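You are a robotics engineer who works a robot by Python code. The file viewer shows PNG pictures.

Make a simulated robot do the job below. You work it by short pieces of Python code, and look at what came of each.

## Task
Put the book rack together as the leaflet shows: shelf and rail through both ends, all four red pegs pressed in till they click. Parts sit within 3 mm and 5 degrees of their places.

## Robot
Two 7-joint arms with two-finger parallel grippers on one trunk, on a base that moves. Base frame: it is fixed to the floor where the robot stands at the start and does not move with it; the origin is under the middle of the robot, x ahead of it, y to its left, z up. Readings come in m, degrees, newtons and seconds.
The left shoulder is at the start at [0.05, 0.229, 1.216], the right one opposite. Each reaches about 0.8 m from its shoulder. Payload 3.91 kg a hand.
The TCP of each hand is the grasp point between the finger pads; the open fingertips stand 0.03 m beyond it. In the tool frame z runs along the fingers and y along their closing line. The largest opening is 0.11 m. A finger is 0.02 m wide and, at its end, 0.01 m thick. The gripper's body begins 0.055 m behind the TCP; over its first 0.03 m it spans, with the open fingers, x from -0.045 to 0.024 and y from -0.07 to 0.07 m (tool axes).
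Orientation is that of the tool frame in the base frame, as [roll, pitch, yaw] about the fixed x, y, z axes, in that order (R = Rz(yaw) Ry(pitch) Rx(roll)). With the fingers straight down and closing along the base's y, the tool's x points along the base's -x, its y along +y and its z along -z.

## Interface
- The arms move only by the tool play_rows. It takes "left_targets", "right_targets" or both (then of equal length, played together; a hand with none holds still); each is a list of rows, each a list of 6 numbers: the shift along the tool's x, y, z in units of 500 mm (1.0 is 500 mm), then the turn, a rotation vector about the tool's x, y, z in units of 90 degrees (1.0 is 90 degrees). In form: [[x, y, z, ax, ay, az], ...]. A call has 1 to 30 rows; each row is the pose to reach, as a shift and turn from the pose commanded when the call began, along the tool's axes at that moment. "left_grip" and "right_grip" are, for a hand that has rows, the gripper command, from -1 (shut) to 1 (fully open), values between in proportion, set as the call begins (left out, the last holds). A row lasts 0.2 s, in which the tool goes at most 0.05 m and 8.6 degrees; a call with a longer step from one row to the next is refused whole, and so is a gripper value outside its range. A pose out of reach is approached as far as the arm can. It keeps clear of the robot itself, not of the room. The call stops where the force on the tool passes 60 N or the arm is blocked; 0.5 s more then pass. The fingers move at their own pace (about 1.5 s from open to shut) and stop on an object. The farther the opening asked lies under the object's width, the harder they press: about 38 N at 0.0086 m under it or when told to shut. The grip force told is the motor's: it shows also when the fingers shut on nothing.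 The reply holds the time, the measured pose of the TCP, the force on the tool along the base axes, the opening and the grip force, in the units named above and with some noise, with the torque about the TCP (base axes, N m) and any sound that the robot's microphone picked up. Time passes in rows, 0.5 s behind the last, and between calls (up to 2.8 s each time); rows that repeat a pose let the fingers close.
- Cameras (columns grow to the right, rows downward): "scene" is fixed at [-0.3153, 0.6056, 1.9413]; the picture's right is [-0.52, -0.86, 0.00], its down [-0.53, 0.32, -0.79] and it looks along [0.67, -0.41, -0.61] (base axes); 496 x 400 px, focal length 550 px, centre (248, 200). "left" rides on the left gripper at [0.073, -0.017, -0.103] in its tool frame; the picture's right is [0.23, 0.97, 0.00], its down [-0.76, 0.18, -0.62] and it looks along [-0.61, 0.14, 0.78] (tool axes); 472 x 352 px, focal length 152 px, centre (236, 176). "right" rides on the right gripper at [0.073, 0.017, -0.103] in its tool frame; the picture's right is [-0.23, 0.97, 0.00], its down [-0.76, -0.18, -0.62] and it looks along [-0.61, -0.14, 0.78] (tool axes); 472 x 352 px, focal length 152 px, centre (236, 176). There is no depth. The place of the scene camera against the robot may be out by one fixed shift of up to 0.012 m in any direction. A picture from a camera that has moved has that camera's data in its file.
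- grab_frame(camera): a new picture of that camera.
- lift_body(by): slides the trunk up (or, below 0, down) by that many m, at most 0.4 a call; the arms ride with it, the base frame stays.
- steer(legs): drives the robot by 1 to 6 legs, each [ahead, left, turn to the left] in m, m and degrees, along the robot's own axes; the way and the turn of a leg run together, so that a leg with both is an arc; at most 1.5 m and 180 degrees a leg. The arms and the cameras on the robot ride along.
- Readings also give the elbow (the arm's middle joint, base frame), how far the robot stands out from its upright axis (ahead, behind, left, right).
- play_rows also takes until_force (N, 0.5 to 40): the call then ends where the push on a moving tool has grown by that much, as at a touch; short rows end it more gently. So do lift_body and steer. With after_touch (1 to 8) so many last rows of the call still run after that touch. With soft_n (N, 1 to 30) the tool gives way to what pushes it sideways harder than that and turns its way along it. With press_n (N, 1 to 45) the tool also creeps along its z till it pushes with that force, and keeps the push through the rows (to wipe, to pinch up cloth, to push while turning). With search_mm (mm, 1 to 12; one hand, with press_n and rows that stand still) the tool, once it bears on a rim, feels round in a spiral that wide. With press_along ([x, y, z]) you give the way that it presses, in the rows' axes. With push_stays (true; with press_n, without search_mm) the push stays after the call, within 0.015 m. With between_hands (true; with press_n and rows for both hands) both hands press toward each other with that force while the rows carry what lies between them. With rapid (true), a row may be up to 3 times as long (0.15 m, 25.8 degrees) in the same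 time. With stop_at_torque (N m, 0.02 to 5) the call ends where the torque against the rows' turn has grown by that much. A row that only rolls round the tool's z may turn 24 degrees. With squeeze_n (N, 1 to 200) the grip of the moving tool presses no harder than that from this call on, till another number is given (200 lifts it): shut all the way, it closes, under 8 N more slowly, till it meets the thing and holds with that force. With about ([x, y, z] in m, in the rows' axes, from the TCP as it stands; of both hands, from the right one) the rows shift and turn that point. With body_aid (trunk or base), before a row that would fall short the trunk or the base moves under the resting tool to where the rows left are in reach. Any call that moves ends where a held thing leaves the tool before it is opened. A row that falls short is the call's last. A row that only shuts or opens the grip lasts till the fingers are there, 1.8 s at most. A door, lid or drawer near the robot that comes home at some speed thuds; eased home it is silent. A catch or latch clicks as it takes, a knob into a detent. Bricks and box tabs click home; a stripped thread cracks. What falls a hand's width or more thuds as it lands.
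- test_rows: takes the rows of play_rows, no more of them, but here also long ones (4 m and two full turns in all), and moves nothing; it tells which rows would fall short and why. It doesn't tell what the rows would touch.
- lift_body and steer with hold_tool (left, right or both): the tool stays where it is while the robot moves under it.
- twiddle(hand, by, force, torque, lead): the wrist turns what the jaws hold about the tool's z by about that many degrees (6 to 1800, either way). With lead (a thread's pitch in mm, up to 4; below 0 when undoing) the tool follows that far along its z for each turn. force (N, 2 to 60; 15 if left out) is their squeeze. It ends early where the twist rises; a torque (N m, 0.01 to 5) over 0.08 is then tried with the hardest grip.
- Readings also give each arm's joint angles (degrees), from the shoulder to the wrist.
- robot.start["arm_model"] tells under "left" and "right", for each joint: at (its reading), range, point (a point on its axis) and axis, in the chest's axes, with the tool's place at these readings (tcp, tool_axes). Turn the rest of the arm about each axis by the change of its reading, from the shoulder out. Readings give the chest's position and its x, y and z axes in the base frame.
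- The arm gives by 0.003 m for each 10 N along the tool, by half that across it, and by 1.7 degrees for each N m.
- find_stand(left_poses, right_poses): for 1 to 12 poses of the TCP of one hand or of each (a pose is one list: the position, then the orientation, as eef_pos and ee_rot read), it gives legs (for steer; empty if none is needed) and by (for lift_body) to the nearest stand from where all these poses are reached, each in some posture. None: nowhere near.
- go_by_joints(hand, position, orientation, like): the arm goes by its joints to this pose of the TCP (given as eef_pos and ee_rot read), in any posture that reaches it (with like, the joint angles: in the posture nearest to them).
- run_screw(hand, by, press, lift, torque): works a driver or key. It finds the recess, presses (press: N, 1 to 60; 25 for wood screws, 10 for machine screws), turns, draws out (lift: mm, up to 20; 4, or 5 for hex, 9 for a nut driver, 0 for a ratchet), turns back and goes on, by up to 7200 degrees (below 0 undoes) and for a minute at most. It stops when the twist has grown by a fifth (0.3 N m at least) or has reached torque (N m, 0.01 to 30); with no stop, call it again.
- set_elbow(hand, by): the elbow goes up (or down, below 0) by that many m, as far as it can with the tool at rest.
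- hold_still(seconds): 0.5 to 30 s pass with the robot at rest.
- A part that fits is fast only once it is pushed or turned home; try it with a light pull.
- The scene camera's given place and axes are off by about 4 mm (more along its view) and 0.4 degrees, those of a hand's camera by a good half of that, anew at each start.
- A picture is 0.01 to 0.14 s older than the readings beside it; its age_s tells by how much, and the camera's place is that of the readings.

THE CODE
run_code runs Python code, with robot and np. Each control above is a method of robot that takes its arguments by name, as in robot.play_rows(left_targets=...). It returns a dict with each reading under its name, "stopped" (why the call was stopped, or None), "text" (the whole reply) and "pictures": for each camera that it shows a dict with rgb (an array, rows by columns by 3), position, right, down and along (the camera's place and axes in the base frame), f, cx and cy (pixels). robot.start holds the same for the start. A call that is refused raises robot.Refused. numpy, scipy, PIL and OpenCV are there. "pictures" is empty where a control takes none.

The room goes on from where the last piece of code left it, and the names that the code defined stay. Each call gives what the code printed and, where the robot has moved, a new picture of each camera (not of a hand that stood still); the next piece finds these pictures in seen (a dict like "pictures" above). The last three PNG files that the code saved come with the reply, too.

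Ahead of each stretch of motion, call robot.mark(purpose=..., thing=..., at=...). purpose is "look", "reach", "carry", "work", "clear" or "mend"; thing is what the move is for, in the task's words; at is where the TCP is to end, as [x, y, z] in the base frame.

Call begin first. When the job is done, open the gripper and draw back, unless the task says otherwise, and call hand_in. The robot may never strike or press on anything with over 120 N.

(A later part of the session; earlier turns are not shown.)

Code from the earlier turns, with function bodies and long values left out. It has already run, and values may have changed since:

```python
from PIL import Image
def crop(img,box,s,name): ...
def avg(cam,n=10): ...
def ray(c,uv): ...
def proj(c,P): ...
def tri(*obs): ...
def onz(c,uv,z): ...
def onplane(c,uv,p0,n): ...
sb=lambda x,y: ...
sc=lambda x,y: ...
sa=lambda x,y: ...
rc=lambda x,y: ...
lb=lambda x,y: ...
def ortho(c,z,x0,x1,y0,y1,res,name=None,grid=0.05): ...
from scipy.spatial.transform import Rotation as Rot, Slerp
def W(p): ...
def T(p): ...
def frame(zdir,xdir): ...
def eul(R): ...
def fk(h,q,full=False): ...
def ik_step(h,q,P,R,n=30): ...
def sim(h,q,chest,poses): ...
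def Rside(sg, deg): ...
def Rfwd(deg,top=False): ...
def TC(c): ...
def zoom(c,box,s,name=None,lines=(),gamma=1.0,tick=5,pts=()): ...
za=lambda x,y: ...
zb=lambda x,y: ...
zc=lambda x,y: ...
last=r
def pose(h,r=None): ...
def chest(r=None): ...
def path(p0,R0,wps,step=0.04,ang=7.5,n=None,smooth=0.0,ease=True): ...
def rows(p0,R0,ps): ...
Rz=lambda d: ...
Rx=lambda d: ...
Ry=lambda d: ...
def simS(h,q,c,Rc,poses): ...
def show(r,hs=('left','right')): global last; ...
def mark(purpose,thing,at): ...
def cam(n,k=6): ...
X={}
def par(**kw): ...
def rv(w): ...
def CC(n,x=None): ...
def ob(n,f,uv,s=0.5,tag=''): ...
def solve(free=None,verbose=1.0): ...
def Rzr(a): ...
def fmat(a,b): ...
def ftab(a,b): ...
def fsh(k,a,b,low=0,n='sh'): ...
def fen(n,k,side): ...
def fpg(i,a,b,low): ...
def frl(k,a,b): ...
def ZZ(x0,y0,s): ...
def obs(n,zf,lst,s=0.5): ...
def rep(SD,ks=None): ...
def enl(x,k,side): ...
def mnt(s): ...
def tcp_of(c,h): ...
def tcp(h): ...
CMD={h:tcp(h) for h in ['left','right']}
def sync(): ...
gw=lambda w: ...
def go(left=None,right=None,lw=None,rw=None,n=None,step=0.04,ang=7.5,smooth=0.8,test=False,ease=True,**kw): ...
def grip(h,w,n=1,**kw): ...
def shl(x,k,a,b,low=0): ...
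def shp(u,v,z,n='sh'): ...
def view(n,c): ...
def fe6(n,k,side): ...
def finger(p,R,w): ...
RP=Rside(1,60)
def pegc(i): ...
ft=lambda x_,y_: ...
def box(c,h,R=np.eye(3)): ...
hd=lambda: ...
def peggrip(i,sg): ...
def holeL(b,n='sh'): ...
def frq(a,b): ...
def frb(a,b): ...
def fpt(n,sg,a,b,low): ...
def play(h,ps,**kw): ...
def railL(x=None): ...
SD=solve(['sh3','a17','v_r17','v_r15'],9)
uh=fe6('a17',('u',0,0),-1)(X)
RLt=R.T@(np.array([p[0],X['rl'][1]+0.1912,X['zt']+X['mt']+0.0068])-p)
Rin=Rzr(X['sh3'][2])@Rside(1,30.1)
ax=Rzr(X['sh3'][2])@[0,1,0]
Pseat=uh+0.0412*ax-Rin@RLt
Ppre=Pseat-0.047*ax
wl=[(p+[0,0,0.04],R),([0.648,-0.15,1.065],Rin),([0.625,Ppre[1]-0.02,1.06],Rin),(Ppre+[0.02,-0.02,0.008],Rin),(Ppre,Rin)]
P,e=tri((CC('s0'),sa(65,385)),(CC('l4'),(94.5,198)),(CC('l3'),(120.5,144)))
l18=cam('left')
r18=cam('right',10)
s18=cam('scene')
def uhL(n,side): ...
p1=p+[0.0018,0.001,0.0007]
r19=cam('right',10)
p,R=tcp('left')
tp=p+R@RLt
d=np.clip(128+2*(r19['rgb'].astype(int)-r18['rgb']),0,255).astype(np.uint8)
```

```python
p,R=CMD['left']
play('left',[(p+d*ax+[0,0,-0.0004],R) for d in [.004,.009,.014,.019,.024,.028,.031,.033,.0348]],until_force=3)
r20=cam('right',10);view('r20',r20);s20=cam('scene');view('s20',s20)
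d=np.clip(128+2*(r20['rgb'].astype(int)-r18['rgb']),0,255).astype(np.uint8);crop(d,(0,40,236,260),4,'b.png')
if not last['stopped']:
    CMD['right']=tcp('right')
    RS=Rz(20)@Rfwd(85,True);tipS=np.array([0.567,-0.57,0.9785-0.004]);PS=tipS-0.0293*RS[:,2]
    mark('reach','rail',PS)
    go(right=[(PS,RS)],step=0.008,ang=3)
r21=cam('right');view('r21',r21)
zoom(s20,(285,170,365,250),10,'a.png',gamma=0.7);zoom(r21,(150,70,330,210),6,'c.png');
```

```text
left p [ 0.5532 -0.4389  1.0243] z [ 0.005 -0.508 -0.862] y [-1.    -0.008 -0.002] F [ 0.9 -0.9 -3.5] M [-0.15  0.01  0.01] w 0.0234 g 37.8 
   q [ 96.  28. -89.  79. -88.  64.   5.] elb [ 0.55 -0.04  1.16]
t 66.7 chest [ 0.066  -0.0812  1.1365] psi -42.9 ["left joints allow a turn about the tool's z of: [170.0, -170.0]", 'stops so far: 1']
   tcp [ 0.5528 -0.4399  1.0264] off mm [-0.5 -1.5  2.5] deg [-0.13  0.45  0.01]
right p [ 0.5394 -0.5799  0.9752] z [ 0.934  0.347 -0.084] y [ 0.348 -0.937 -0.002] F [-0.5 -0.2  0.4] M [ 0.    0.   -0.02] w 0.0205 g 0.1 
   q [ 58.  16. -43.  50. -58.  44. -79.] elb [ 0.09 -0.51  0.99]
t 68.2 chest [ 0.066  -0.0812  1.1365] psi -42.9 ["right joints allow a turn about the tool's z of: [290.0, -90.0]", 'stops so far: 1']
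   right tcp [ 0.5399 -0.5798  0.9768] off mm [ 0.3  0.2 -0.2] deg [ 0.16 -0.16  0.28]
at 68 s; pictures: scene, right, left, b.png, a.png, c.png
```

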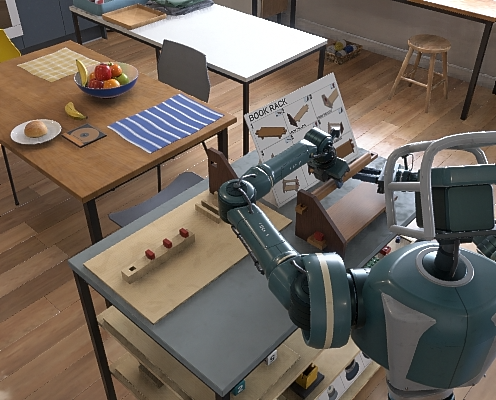

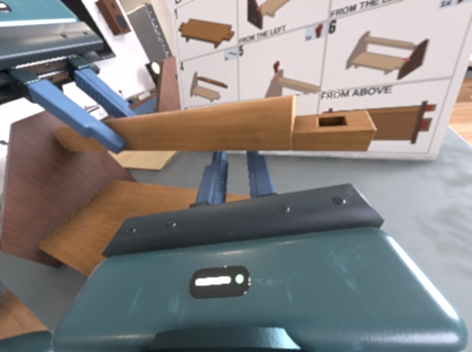

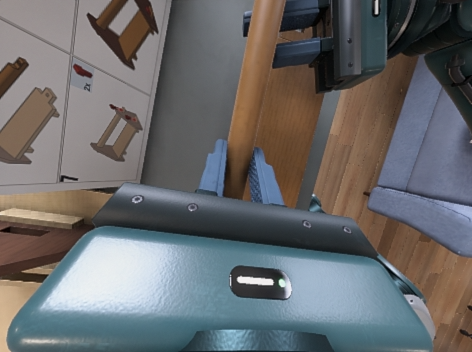

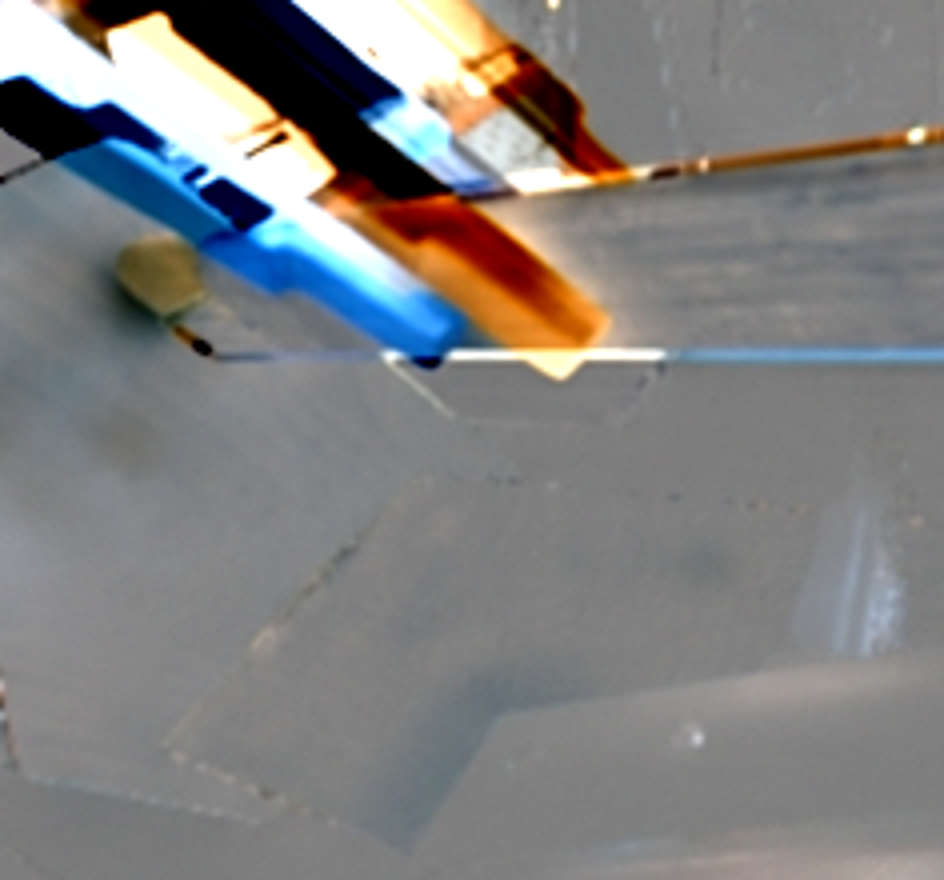

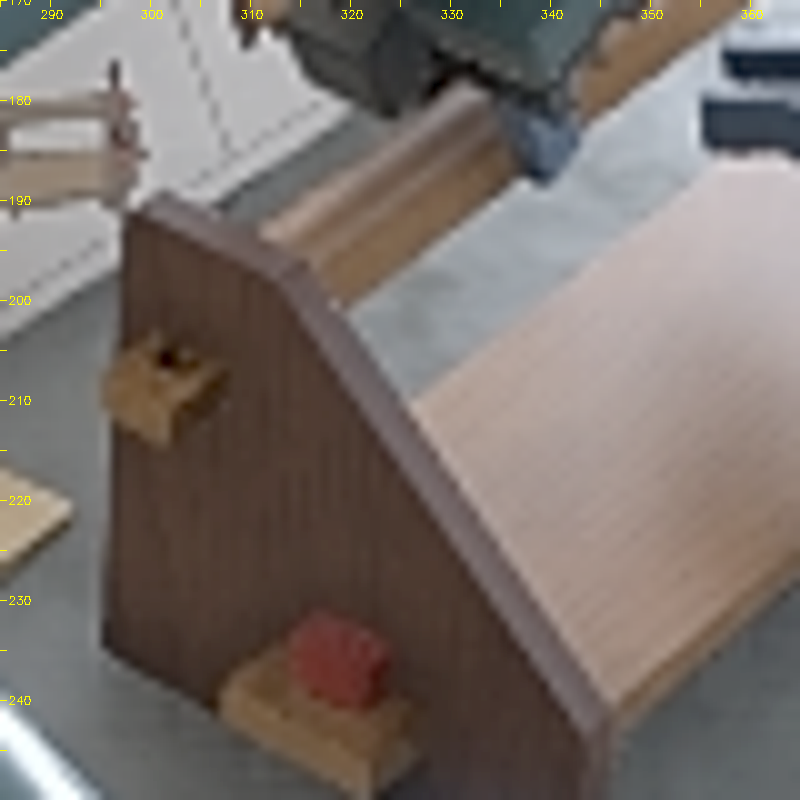

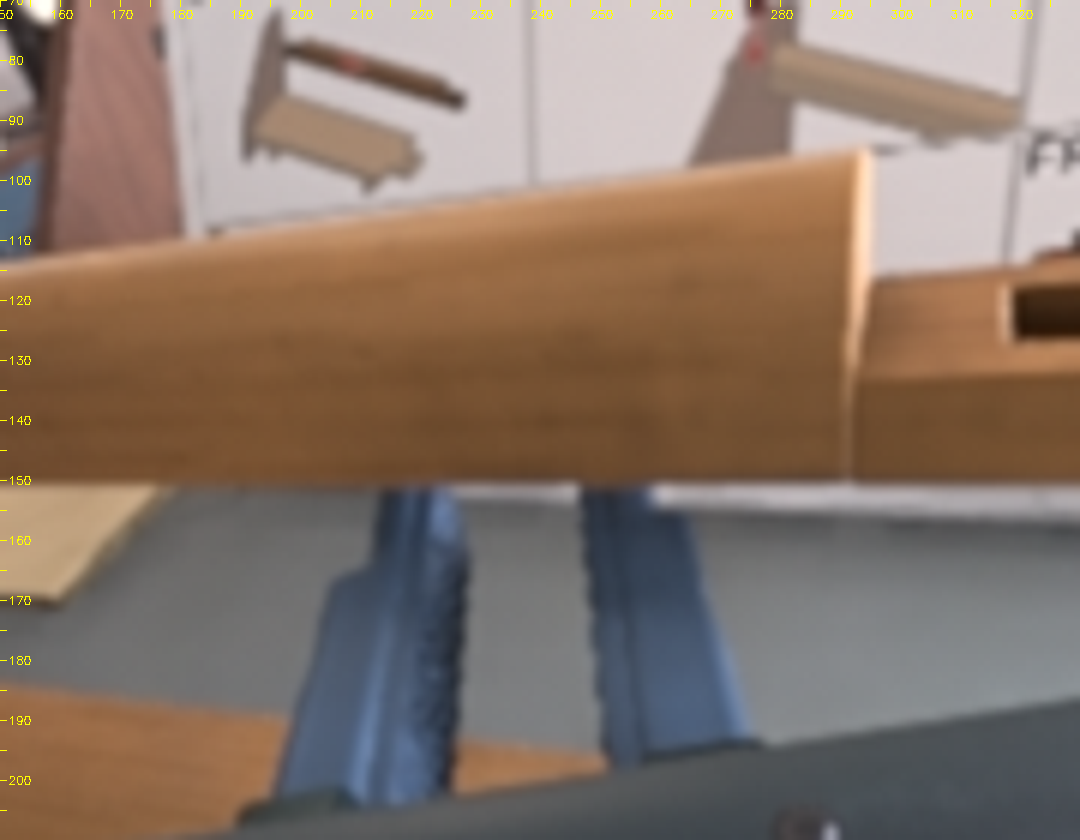

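```python
show(last)
p,R=CMD['right']
play('right',[(p+[0,0,d],R) for d in [.0015,.003,.004,.005]],until_force=2);show(last)
r22=cam('right');view('r22',r22);l22=cam('left');view('l22',l22)
zoom(r22,(280,85,390,165),10,'a.png');zoom(r22,(0,100,150,280),6,'b.png',gamma=0.7);
```

```text
left p [ 0.5532 -0.4391  1.0243] z [ 0.005 -0.508 -0.862] y [-1.    -0.008 -0.002] F [ 0.8  0.1 -2.5] M [-0.18  0.04  0.  ] w 0.0234 g 38.3 
   q [ 96.  28. -89.  79. -88.  64.   5.] elb [ 0.55 -0.04  1.16]
right p [ 0.5394 -0.5799  0.9752] z [ 0.934  0.347 -0.084] y [ 0.348 -0.937 -0.002] F [-0.5 -0.2  0.4] M [ 0.    0.   -0.02] w 0.0205 g 0.1 
   q [ 58.  16. -43.  50. -58.  44. -79.] elb [ 0.09 -0.51  0.99]
t 68.2 chest [ 0.066  -0.0812  1.1365] psi -42.9 ["right joints allow a turn about the tool's z of: [290.0, -90.0]", 'stops so far: 1']
right p [ 0.539  -0.5801  0.9811] z [ 0.935  0.346 -0.084] y [ 0.347 -0.938 -0.002] F [-0.7  0.2  0.3] M [-0.    0.02  0.  ] w 0.0205 g 0.1 
   q [ 58.  16. -44.  51. -58.  44. -78.] elb [ 0.09 -0.51  0.99]
t 69.2 chest [ 0.066  -0.0813  1.1366] psi -42.9 ["right joints allow a turn about the tool's z of: [290.0, -90.0]", 'stops so far: 1']
   tcp [ 0.5399 -0.5803  0.9798] off mm [ 0.3 -0.3 -2.3] deg [0.19 0.02 0.17]
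left p [ 0.5531 -0.4391  1.0243] z [ 0.005 -0.506 -0.863] y [-1.    -0.008 -0.002] F [-0.2  0.1 -2.9] M [-0.13  0.04  0.02] w 0.0234 g 37.6 
   q [ 96.  28. -89.  79. -88.  64.   5.] elb [ 0.55 -0.04  1.16]
right p [ 0.539  -0.5801  0.9811] z [ 0.935  0.346 -0.084] y [ 0.347 -0.938 -0.002] F [-0.7  0.2  0.3] M [-0.    0.02  0.  ] w 0.0205 g 0.1 
   q [ 58.  16. -44.  51. -58.  44. -78.] elb [ 0.09 -0.51  0.99]
t 69.2 chest [ 0.066  -0.0813  1.1366] psi -42.9 ["right joints allow a turn about the tool's z of: [290.0, -90.0]", 'stops so far: 1']
at 69 s; pictures: scene, right, a.png, b.png
```

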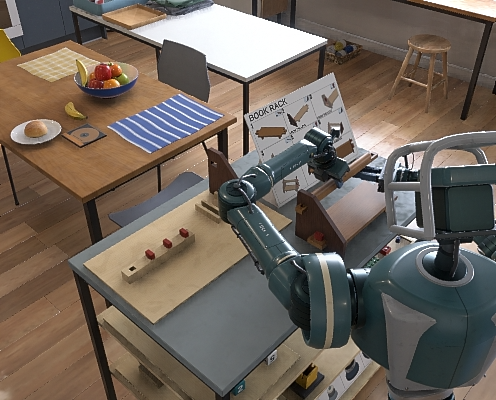

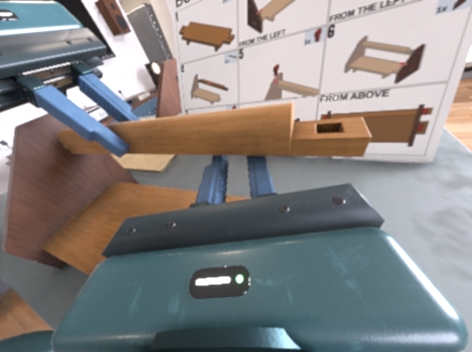

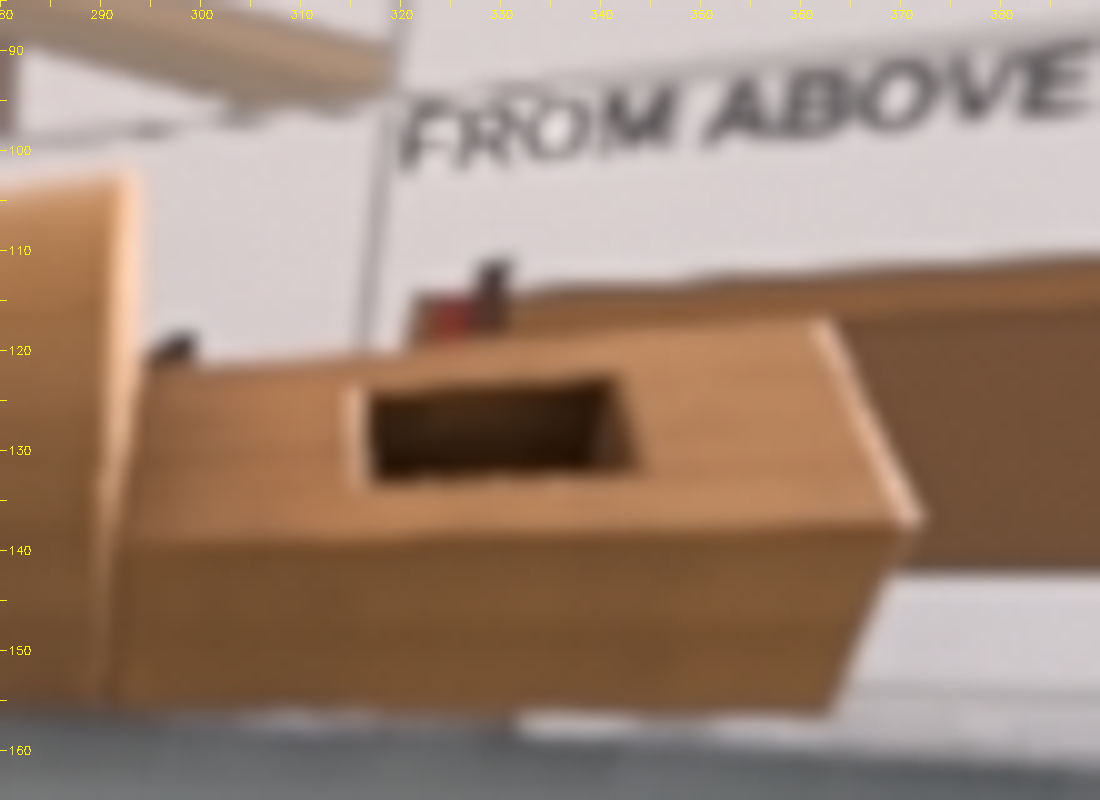

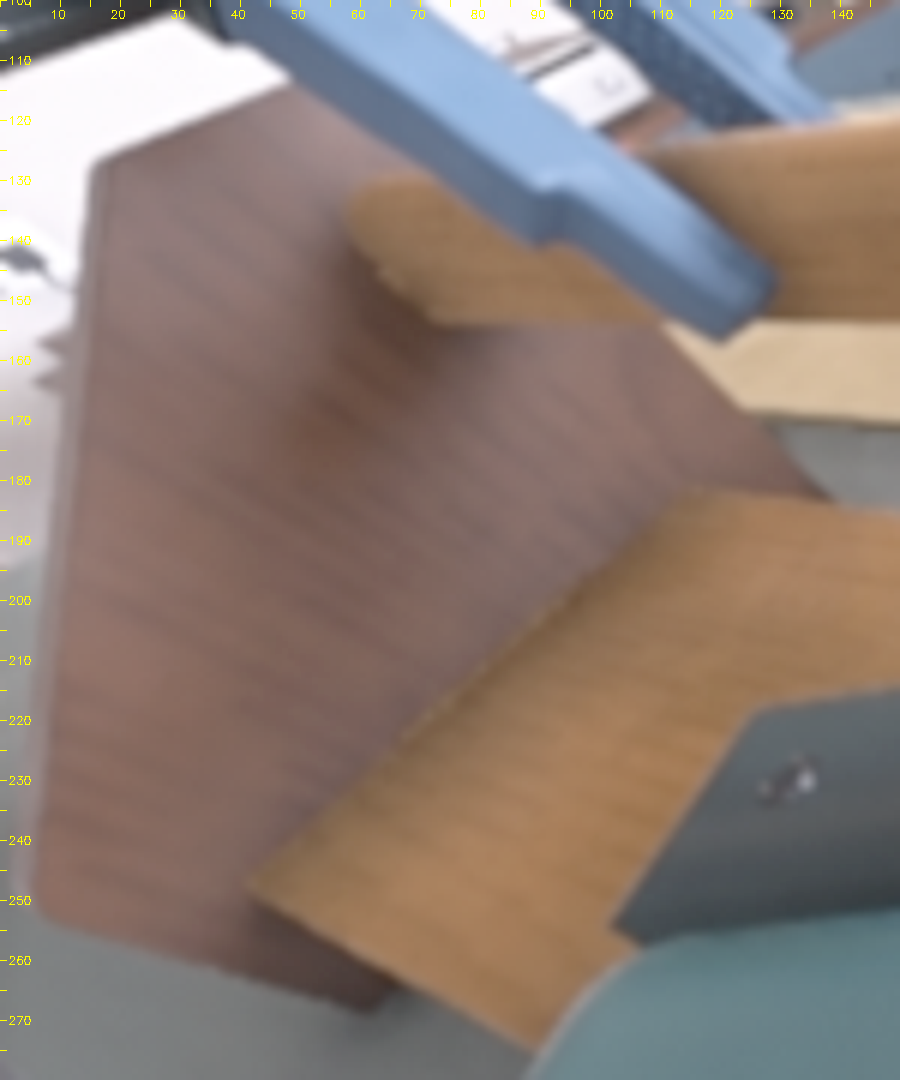

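```python
def frr(n,k,a,low=0):   # right tenon of the rail; pose n = centre of its tip, rotation
    def f(x):
        d=x['shd']
        if k=='t': q=[a*x['rw'],0,0]
        elif k=='r': q=[a*x['rw'],d[2],0]
        else: q=[a[0]*x['hs'][0],d[2]-d[4]-a[1]*x['hs'][1],0]
        return x[n][:3]+rv(x[n][3:])@(np.array(q,float)+[0,0,(0.5-low)*x['rt']])
    return f
par(t22=([0.555,-0.663,0.999,0,0,0.008],[.004,.003,.004,.01,.01,.008]))
obs('r22',ZZ(280,85,10),[(frr('t22','t',1),(828,312)),(frr('t22','t',-1),(928,520)),(frr('t22','t',-1,1),(835,718)),(frr('t22','q',(1,1)),(620,373)),(frr('t22','q',(-1,1)),(645,472)),(frr('t22','q',(1,-1)),(366,393)),(frr('t22','q',(-1,-1)),(370,484)),(frr('t22','r',-1,1),(103,711))],0.5)
SD=solve(['t22','v_r22'],9);rep(SD,['t22'])
sync();p,R=CMD['left']
mark('clear','rail',p+[0,0.01,0.075])
grip('left',0.046)
G=peggrip(1,1)+[0,0,0.0003]
wp=[(p+[0,0.005,0.06],R),(p+[0.02,0.08,0.085],R),([0.68,-0.08,1.06],Slerp([0,1],Rot.from_matrix([R,RP]))(0.7).as_matrix()),(G+[0,0.008,0.04],RP),(G+[0,0.005,0.02],RP)]
mark('reach','second red peg',G)
go(left=wp,smooth=0.6)
l23=cam('left');view('l23',l23);r23=cam('right');view('r23',r23);s23=cam('scene');view('s23',s23)
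zoom(CC('l23'),(185,85,305,205),9,'a.png',lines=box(pegc(1),hd())+box(pegc(2),hd()));zoom(r23,(280,85,390,165),10,'b.png');zoom(s23,(285,140,395,260),8,'c.png',gamma=0.7);
```

```text
t22 [ 0.5554 -0.6638  1.      0.0005 -0.0025  0.0076] +- [0.0008 0.0005 0.0006 0.0071 0.0084 0.0064]
left p [ 0.5532 -0.4381  1.0251] z [ 0.014 -0.5   -0.866] y [-1.    -0.012 -0.009] F [-0.4 -0.4  0.5] M [ 0.04 -0.01 -0.01] w 0.0464 g 0.1 
   q [ 96.  28. -89.  79. -89.  64.   5.] elb [ 0.55 -0.04  1.17]
t 70.0 chest [ 0.0658 -0.0811  1.1366] psi -42.9 ["left joints allow a turn about the tool's z of: [170.0, -170.0]", 'stops so far: 1']
left p [0.7809 0.0895 0.9637] z [-0.003 -0.864 -0.503] y [-1.     0.007 -0.007] F [0.3 0.  0.2] M [ 0.02  0.04 -0.01] w 0.0464 g 0.1 
   q [  75.   88.  -92.   52.  -18.   79. -100.] elb [0.49 0.26 1.12]
t 74.1 chest [ 0.0658 -0.0811  1.137 ] psi -42.9 ["left joints allow a turn about the tool's z of: [70.0, -270.0]", 'stops so far: 1']
   left tcp [0.7821 0.0904 0.9638] off mm [3.  2.5 1.6] deg [ 0.03 -0.42 -0.38]
at 74 s; pictures: scene, left, a.png, b.png, c.png
```

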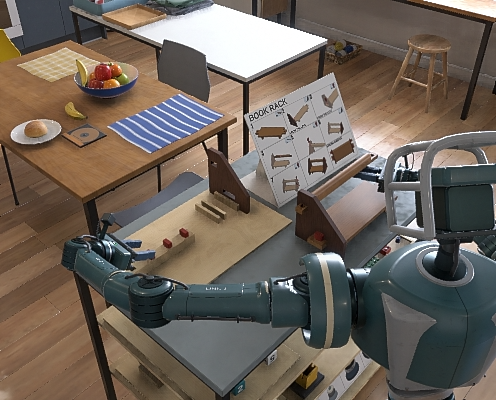

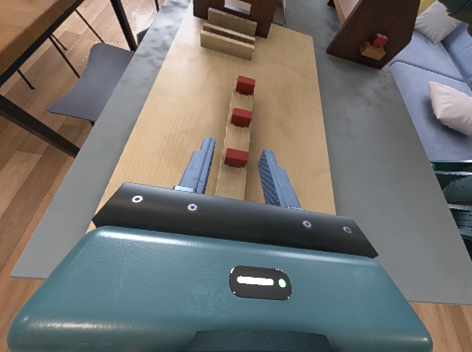

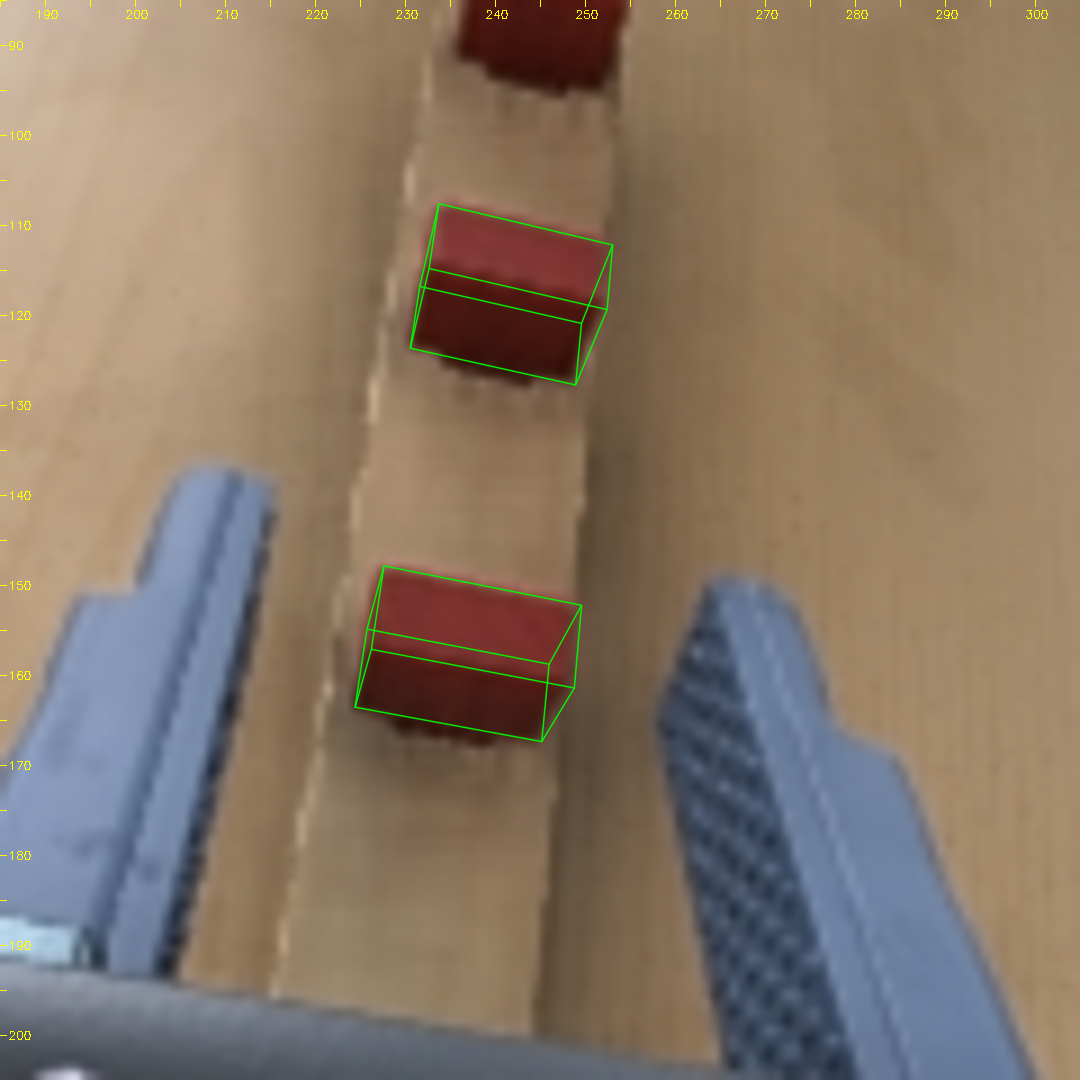

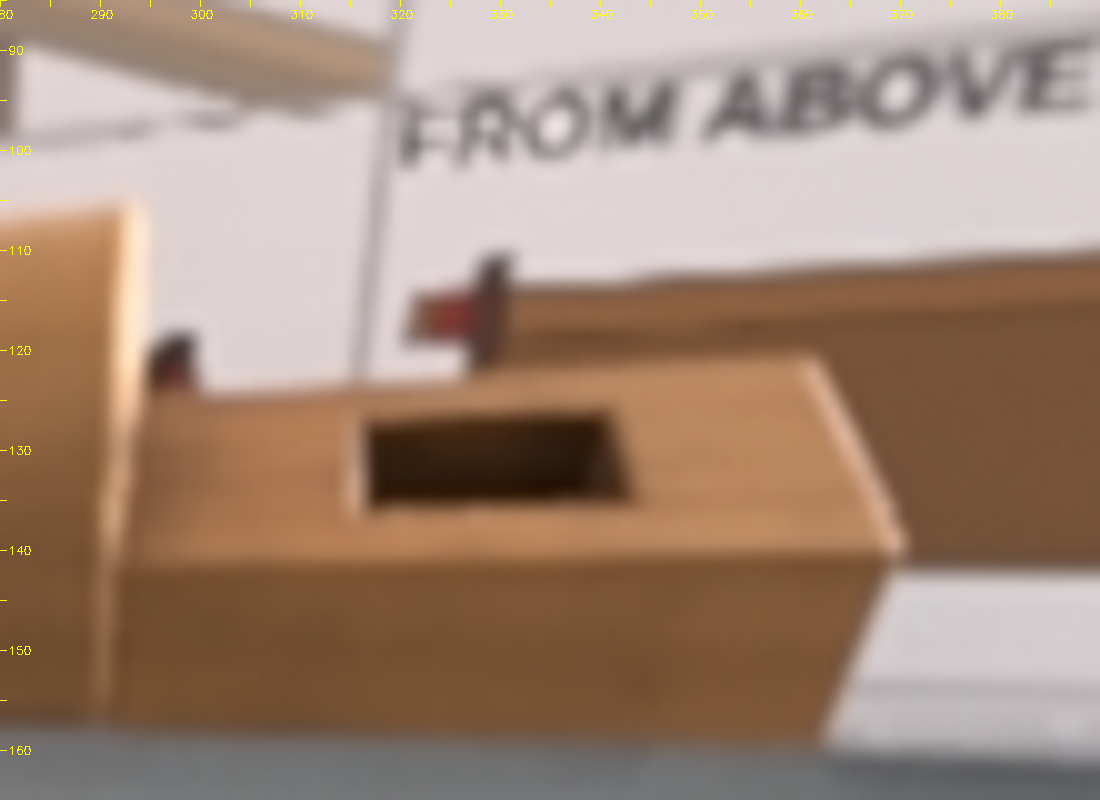

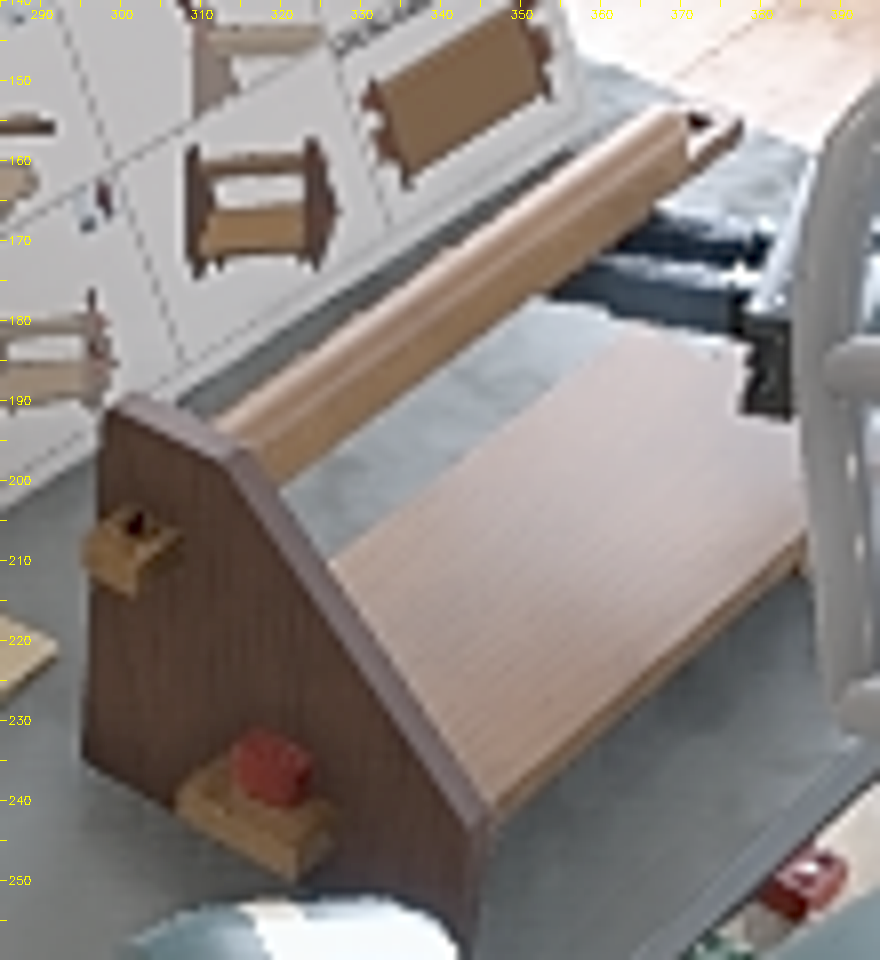

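```python
def both(h):
    a,A=tcp(h);b,B=pose(h);return (a+b)/2,Slerp([0,1],Rot.from_matrix([A,B]))(0.5).as_matrix()
def sync(hs=('left','right')):
    for h in hs: CMD[h]=both(h)
sync(['left'])
G=np.array([X['pg'][1][0],X['pg'][1][1]+0.0245,0.9423])
go(left=[(G,RP)],step=0.008,until_force=6)
assert not last['stopped']
grip('left',0)
l24=cam('left');sync(['left']);p,R=CMD['left'];print(p)
assert 0.022<last['left_width']<0.027
PG2=R.T@(pegc(1)-p);PG2[1]=0;print(PG2)
RI=Rzr(X['sh3'][2])@RP
hole=np.array([0.5524,-0.3006,1.0034])
Pin=hole+[0,0,0.0082]-RI@PG2
mark('carry','second red peg',Pin+[0,0,0.036])
go(left=[(p+[0,0,0.033],R)],step=0.011)
if not last['stopped']:
    go(left=[(p+[-0.02,-0.01,0.06],R),([0.60,-0.17,1.065],RI),(Pin+[0,0.035,0.043],RI),(Pin+[0,0.012,0.036],RI)],step=0.035)
l25=cam('left');view('l25',l25)
p,R=tcp('left')
a=zoom(CC('l25'),(200,115,280,205),8,lines=box(p+R@PG2,hd()),gamma=0.6);b=zoom(CC('l25'),(200,115,280,205),8,gamma=0.6)
Image.fromarray(np.hstack([a,b])).save('a.png');zoom(l25,(180,50,360,230),6,'b.png',gamma=0.6);
```

```text
left p [0.7782 0.0811 0.9435] z [ 0.003 -0.865 -0.501] y [-1.    -0.006  0.004] F [-0.8  0.5  0.9] M [-0.04  0.   -0.01] w 0.0464 g 0.1 
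   q [  72.   88.  -94.   53.  -15.   76. -102.] elb [0.49 0.26 1.12]
t 75.6 chest [ 0.0658 -0.0811  1.1369] psi -42.9 ["left joints allow a turn about the tool's z of: [70.0, -270.0]", 'stops so far: 1']
   left tcp [0.7801 0.0804 0.9437] off mm [ 1.  -2.1  1.4] deg [0.14 0.3  0.19]
left p [0.7789 0.081  0.9418] z [ 0.003 -0.865 -0.501] y [-1.    -0.006  0.004] F [ 0.4 -0.5 -0.6] M [0.02 0.02 0.  ] w 0.0249 g 37.9 
   q [  72.   88.  -94.   53.  -15.   76. -102.] elb [0.49 0.26 1.13]
t 76.3 chest [ 0.0658 -0.0811  1.1369] psi -42.9 ["left joints allow a turn about the tool's z of: [70.0, -270.0]", 'stops so far: 1']
[0.7785 0.0812 0.9421]
[-0.0034  0.      0.0288]
left p [0.7799 0.0823 0.9756] z [-0.002 -0.864 -0.503] y [-1.    -0.002  0.006] F [ 0.  -0.3 -0.6] M [ 0.    0.   -0.04] w 0.0249 g 38.1 
   q [ 75.  90. -90.  55. -20.  77. -96.] elb [0.49 0.27 1.13]
t 77.7 chest [ 0.0658 -0.0811  1.1369] psi -42.9 ["left joints allow a turn about the tool's z of: [70.0, -260.0]", 'stops so far: 1']
   left tcp [0.78   0.0811 0.9764] off mm [ 1.5 -0.1  1.3] deg [-0.02  0.07 -0.02]
left p [ 0.5529 -0.2637  1.0647] z [ 0.007 -0.866 -0.5  ] y [-1.    -0.006 -0.003] F [-0.6  0.3  0.2] M [ 0.   -0.03 -0.03] w 0.0249 g 37.8 
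   q [ 80.  74. -74. 122. -90.  37.   1.] elb [0.53 0.2  1.12]
t 80.9 chest [ 0.0658 -0.081   1.1369] psi -42.9 ["left joints allow a turn about the tool's z of: [170.0, -170.0]", 'stops so far: 1']
   left tcp [ 0.5528 -0.2645  1.0658] off mm [0.6 0.8 0.9] deg [-0.13 -0.13 -0.11]
at 81 s; pictures: scene, left, a.png, b.png
```

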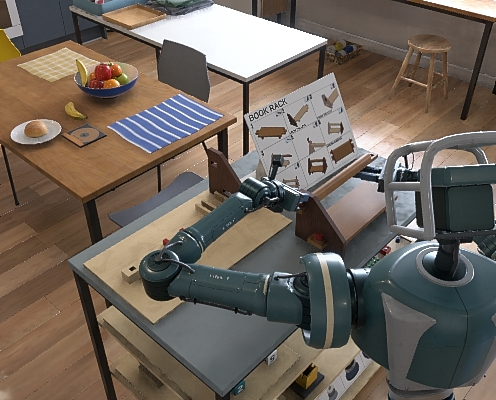

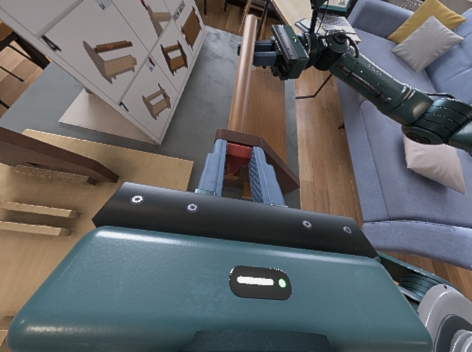

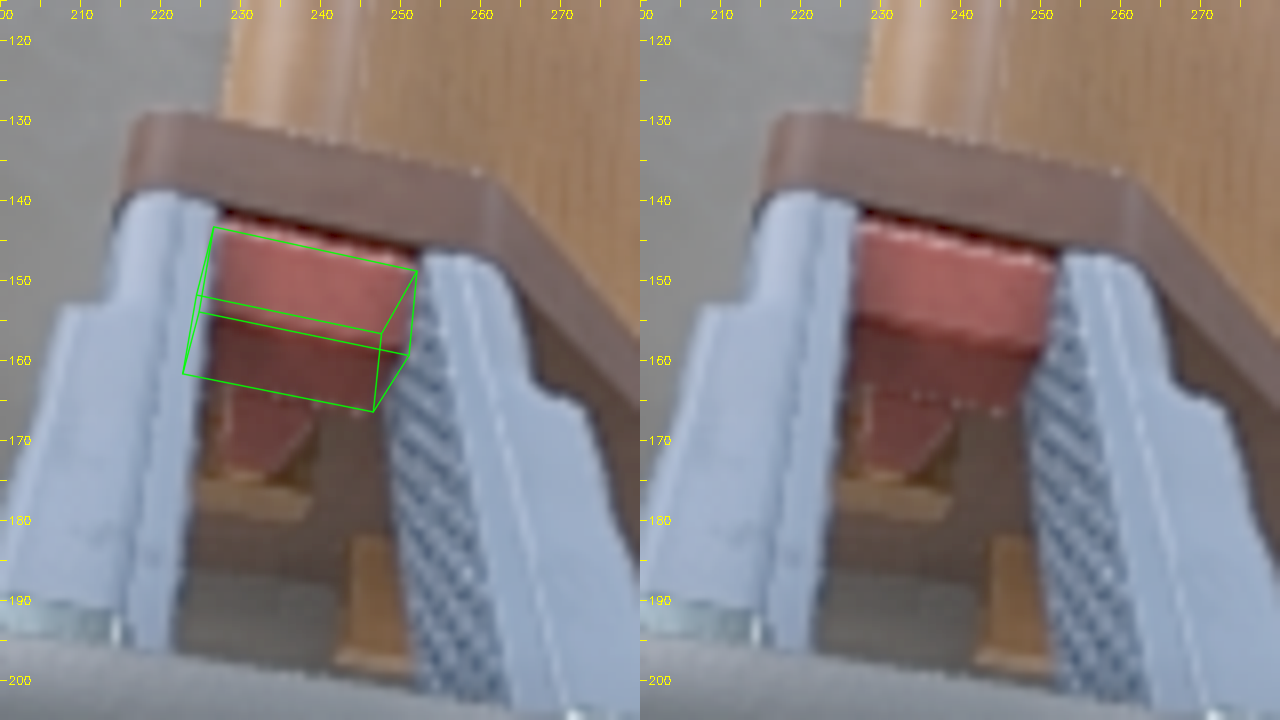

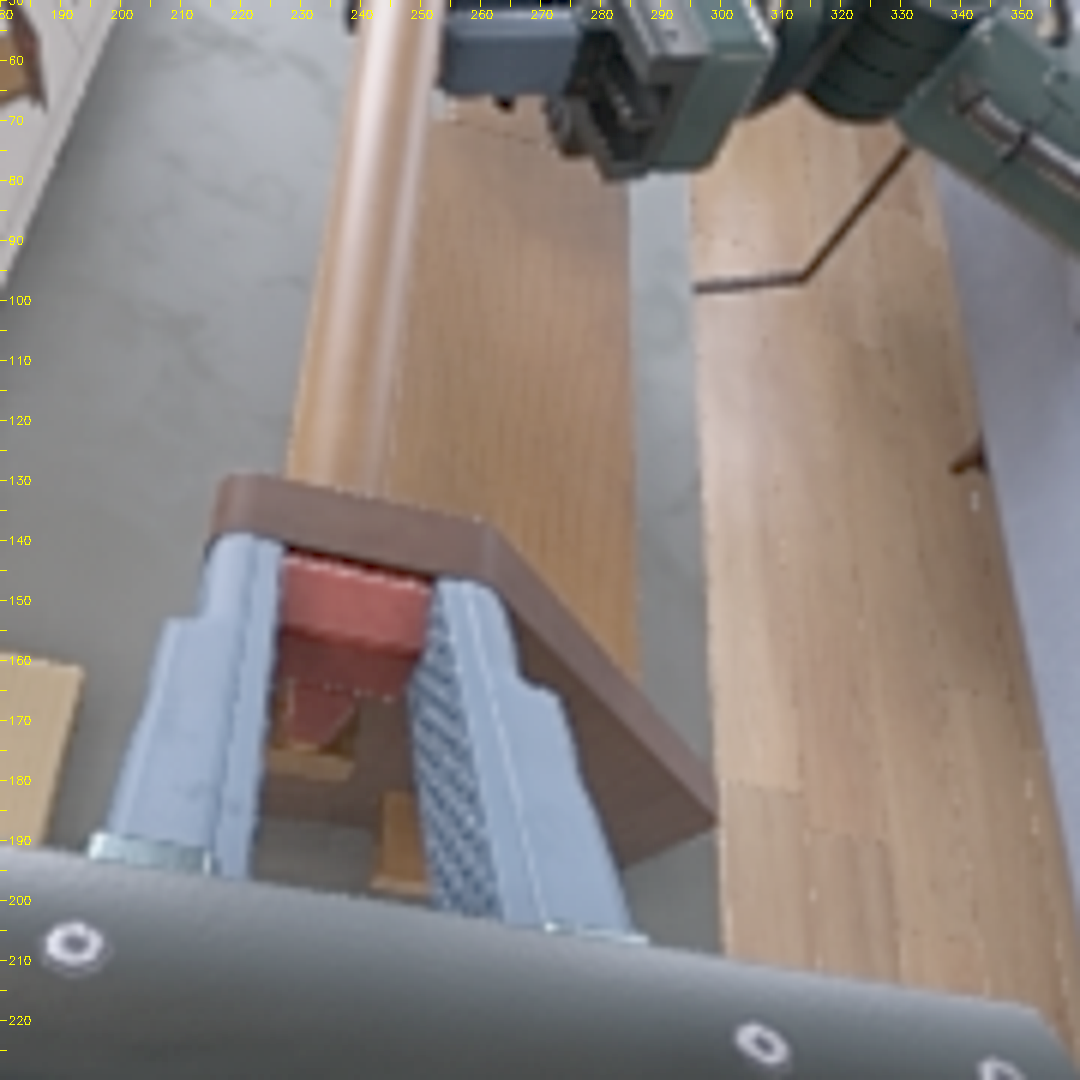

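```python
z_=ZZ(120,115,8);c=CC('l25')
A=onz(c,z_(958,489),1.0034);B=onz(c,z_(950,521),0.9906);print(A,B)
h2=(A+B)/2+[0.012,-0.0192,0];print('hole seen',h2[:2],'model',hole)
assert np.abs(h2[:2]-hole[:2]).max()<0.0025
hole[:2]=(hole[:2]+h2[:2])/2
PG2=np.array([-0.0031,0,0.0297])
sync(['left']);Pin=hole+[0,0.0002,0.0082]-RI@PG2
mark('work','second red peg',Pin)
play('left',[(Pin+[0,dv,dz],RI) for dv,dz in [(.008,.036),(.004,.034),(.001,.031),(0,.028),(0,.025),(0,.022),(0,.019),(0,.016),(0,.013),(0,.011)]],until_force=6)
l26=cam('left');view('l26',l26)
a=zoom(l26,(200,115,280,205),8,gamma=0.6);Image.fromarray(a).save('a.png')
```

```text
[ 0.5399 -0.2852  1.0034] [ 0.5383 -0.2845  0.9906]
hole seen [ 0.5511 -0.304 ] model [ 0.5524 -0.3006  1.0034]
Traceback (most recent call last):
  File "code45", line 5, in <module>
    assert np.abs(h2[:2]-hole[:2]).max()<0.0025
           ^^^^^^^^^^^^^^^^^^^^^^^^^^^^^^^^^^^^
AssertionError
at 81 s; pictures: none, as the robot has not moved
```

```python
z6=ZZ(180,50,6)
print('mat',proj(c,fmat(-1,-1)(X)),z6(81,667),'tenon',proj(c,fsh('t',-1,1,0,'sh3')(X)),proj(c,fsh('t',-1,1,1,'sh3')(X)),z_(974,650),z_(974,662),'ft',proj(c,fe6('a17','ft',1)(X)),z6(718,823))
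r25=cam('right');view('r25',r25)
def railM(tipc,yaw=0.008,pitch=0):
    Rr=Rzr(yaw)@rv([pitch,0,0]);return box(tipc+Rr@[0,0.1912,0],np.array([.012,.1912,.0064]),Rr)+box(tipc+Rr@[0,0.1912,0.002],np.array([.012,.15,.0084]),Rr)
def endL(n): 
    L=[np.array([fe6(n,k,s)(X) for k in ['fb','ft','tf','tr','rb','fb']]) for s in (1,-1)]
    return [(l,(255,0,255)) for l in L]
RM=railM(np.array([0.5554,-0.6638,0.9972]))
zoom(CC('l25'),(185,110,305,210),10,'a.png',gamma=0.6,lines=RM+endL('a17')+[np.array([fsh(k,a,1,0,'sh3')(X) for k,a in [('r',-1),('t',-1),('t',1)]])]);
zoom(CC('s23'),(285,145,385,260),9,'b.png',gamma=0.6,lines=RM+endL('a17'));zoom(CC('r25'),(0,80,400,280),3.5,'c.png',gamma=0.7,lines=RM+endL('a17'));
```

```text
mat [194.0753 161.8676] [193.5    161.1667] tenon [269.0815 200.1217] [266.2884 201.5891] [241.75 196.25] [241.75 197.75] ft [299.8843 187.1872] [299.6667 187.1667]
at 81 s; pictures: a.png, b.png, c.png
```

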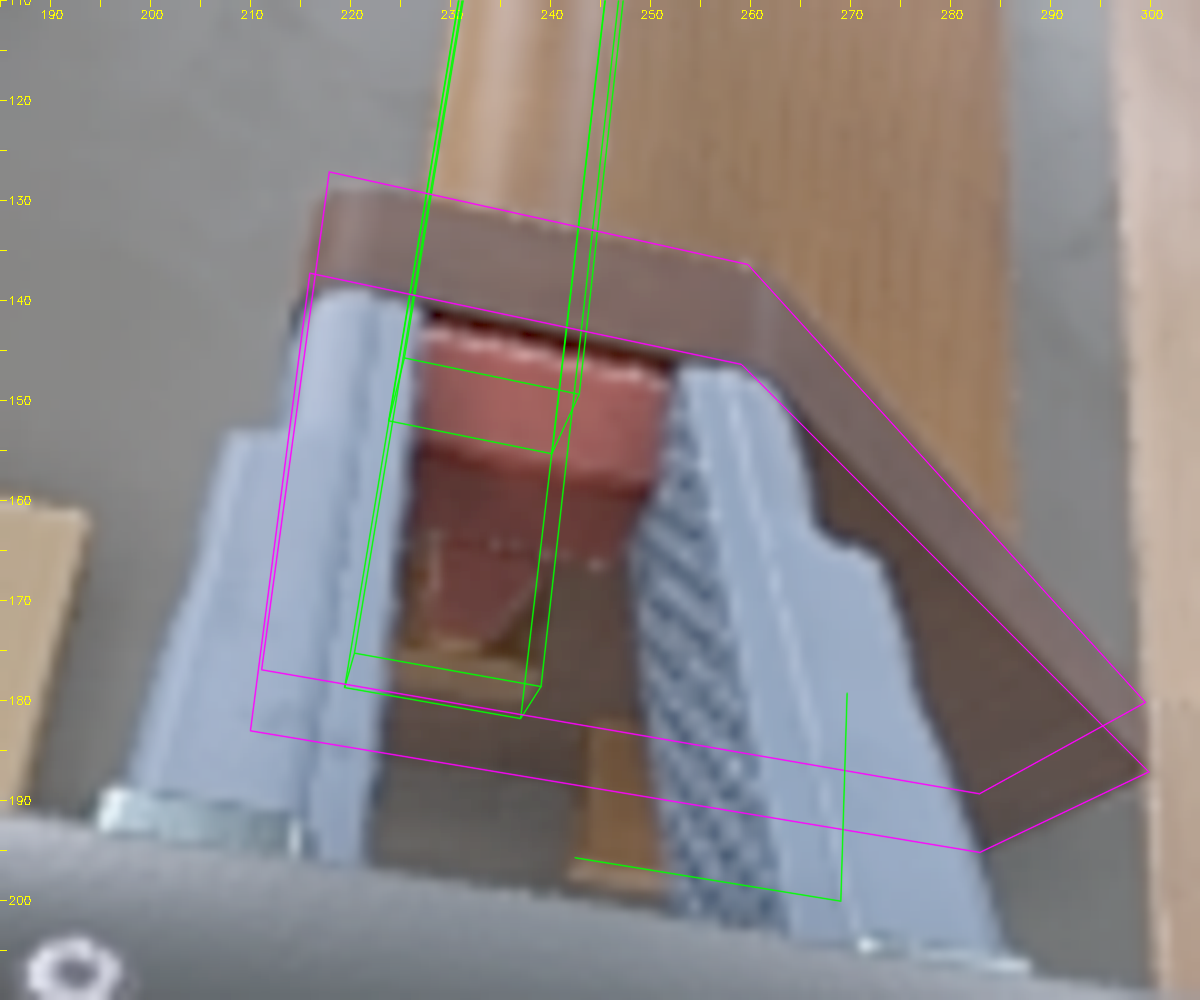

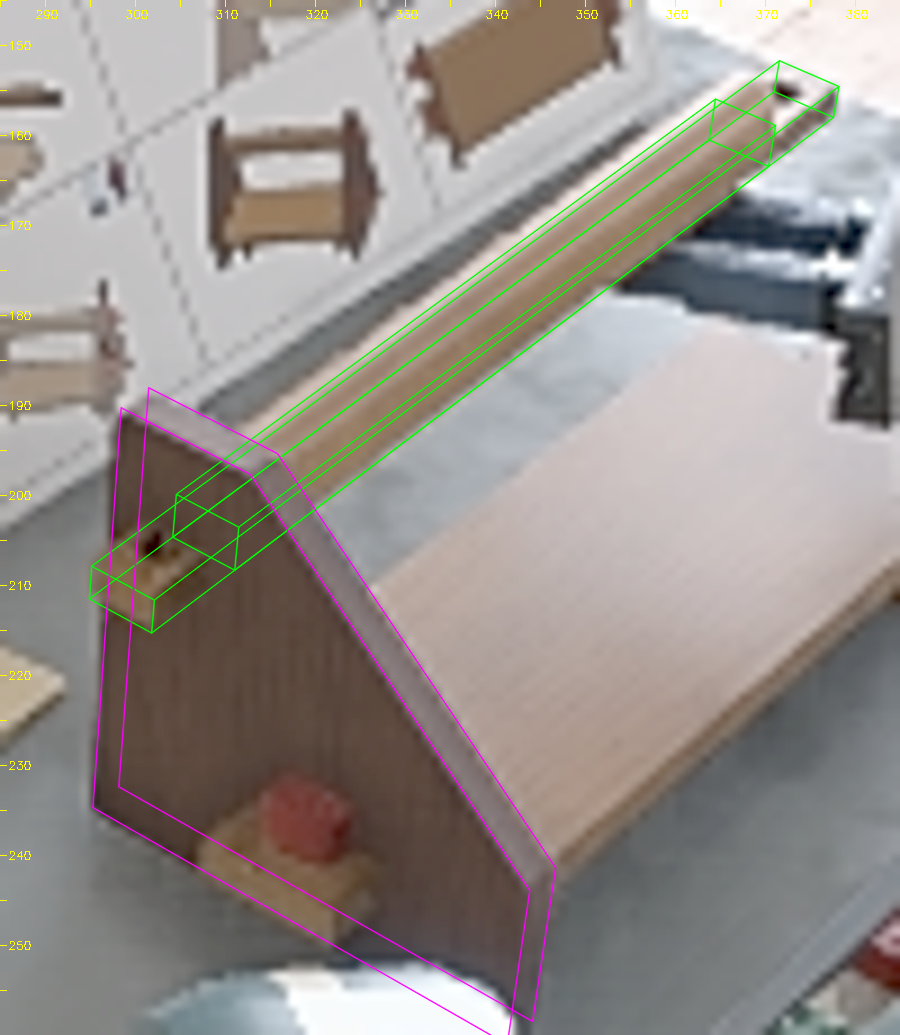

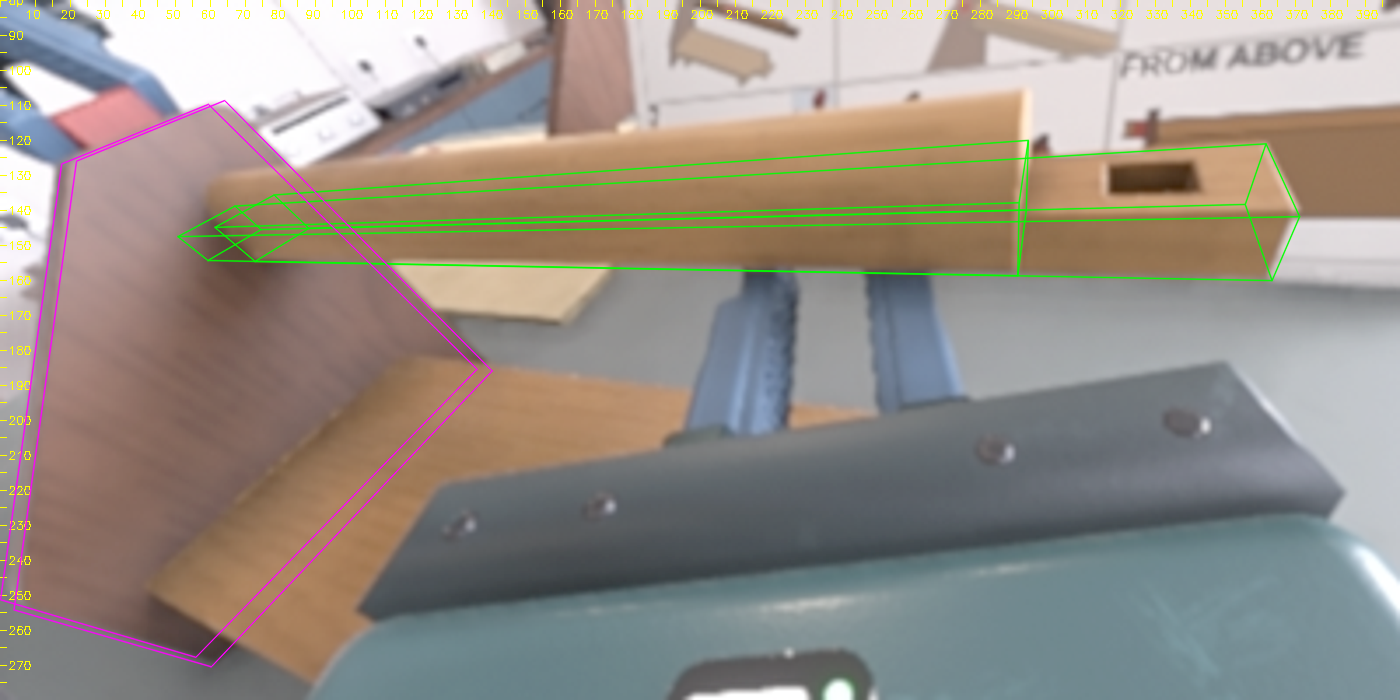

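```python
hole=np.array([0.5519,-0.3013,1.0034])
PG2=np.array([-0.0031,0,0.0297])
sync(['left']);Pin=hole+[0,0,0.0082]-RI@PG2
mark('work','second red peg',Pin)
play('left',[(Pin+[0,dv,dz],RI) for dv,dz in [(.008,.0355),(.004,.033),(.001,.030),(0,.027),(0,.0245),(0,.022),(0,.019),(0,.016),(0,.013),(0,.011)]],until_force=6)
l26=cam('left');view('l26',l26);r26=cam('right');view('r26',r26)
a=zoom(l26,(200,105,280,195),10,'a.png',gamma=0.6);zoom(CC('r26'),(0,80,400,280),3.5,'c.png',gamma=0.7,lines=RM+endL('a17'));
```

```text
left p [ 0.5519 -0.2763  1.0409] z [ 0.008 -0.868 -0.497] y [-1.    -0.008 -0.002] F [ 1.5 -0.2  3.3] M [-0.06 -0.04  0.04] w 0.0249 g 37.8 
   q [ 77.  72. -75. 121. -96.  34.   4.] elb [0.54 0.19 1.11]
t 83.2 chest [ 0.0658 -0.0809  1.1369] psi -42.9 ["left joints allow a turn about the tool's z of: [170.0, -170.0]", 'stops so far: 1']
   tcp [ 0.5519 -0.2771  1.0403] off mm [0.2 0.1 0.2] deg [-0.25 -0.18  0.11]
at 83 s; pictures: scene, left, a.png, c.png
```

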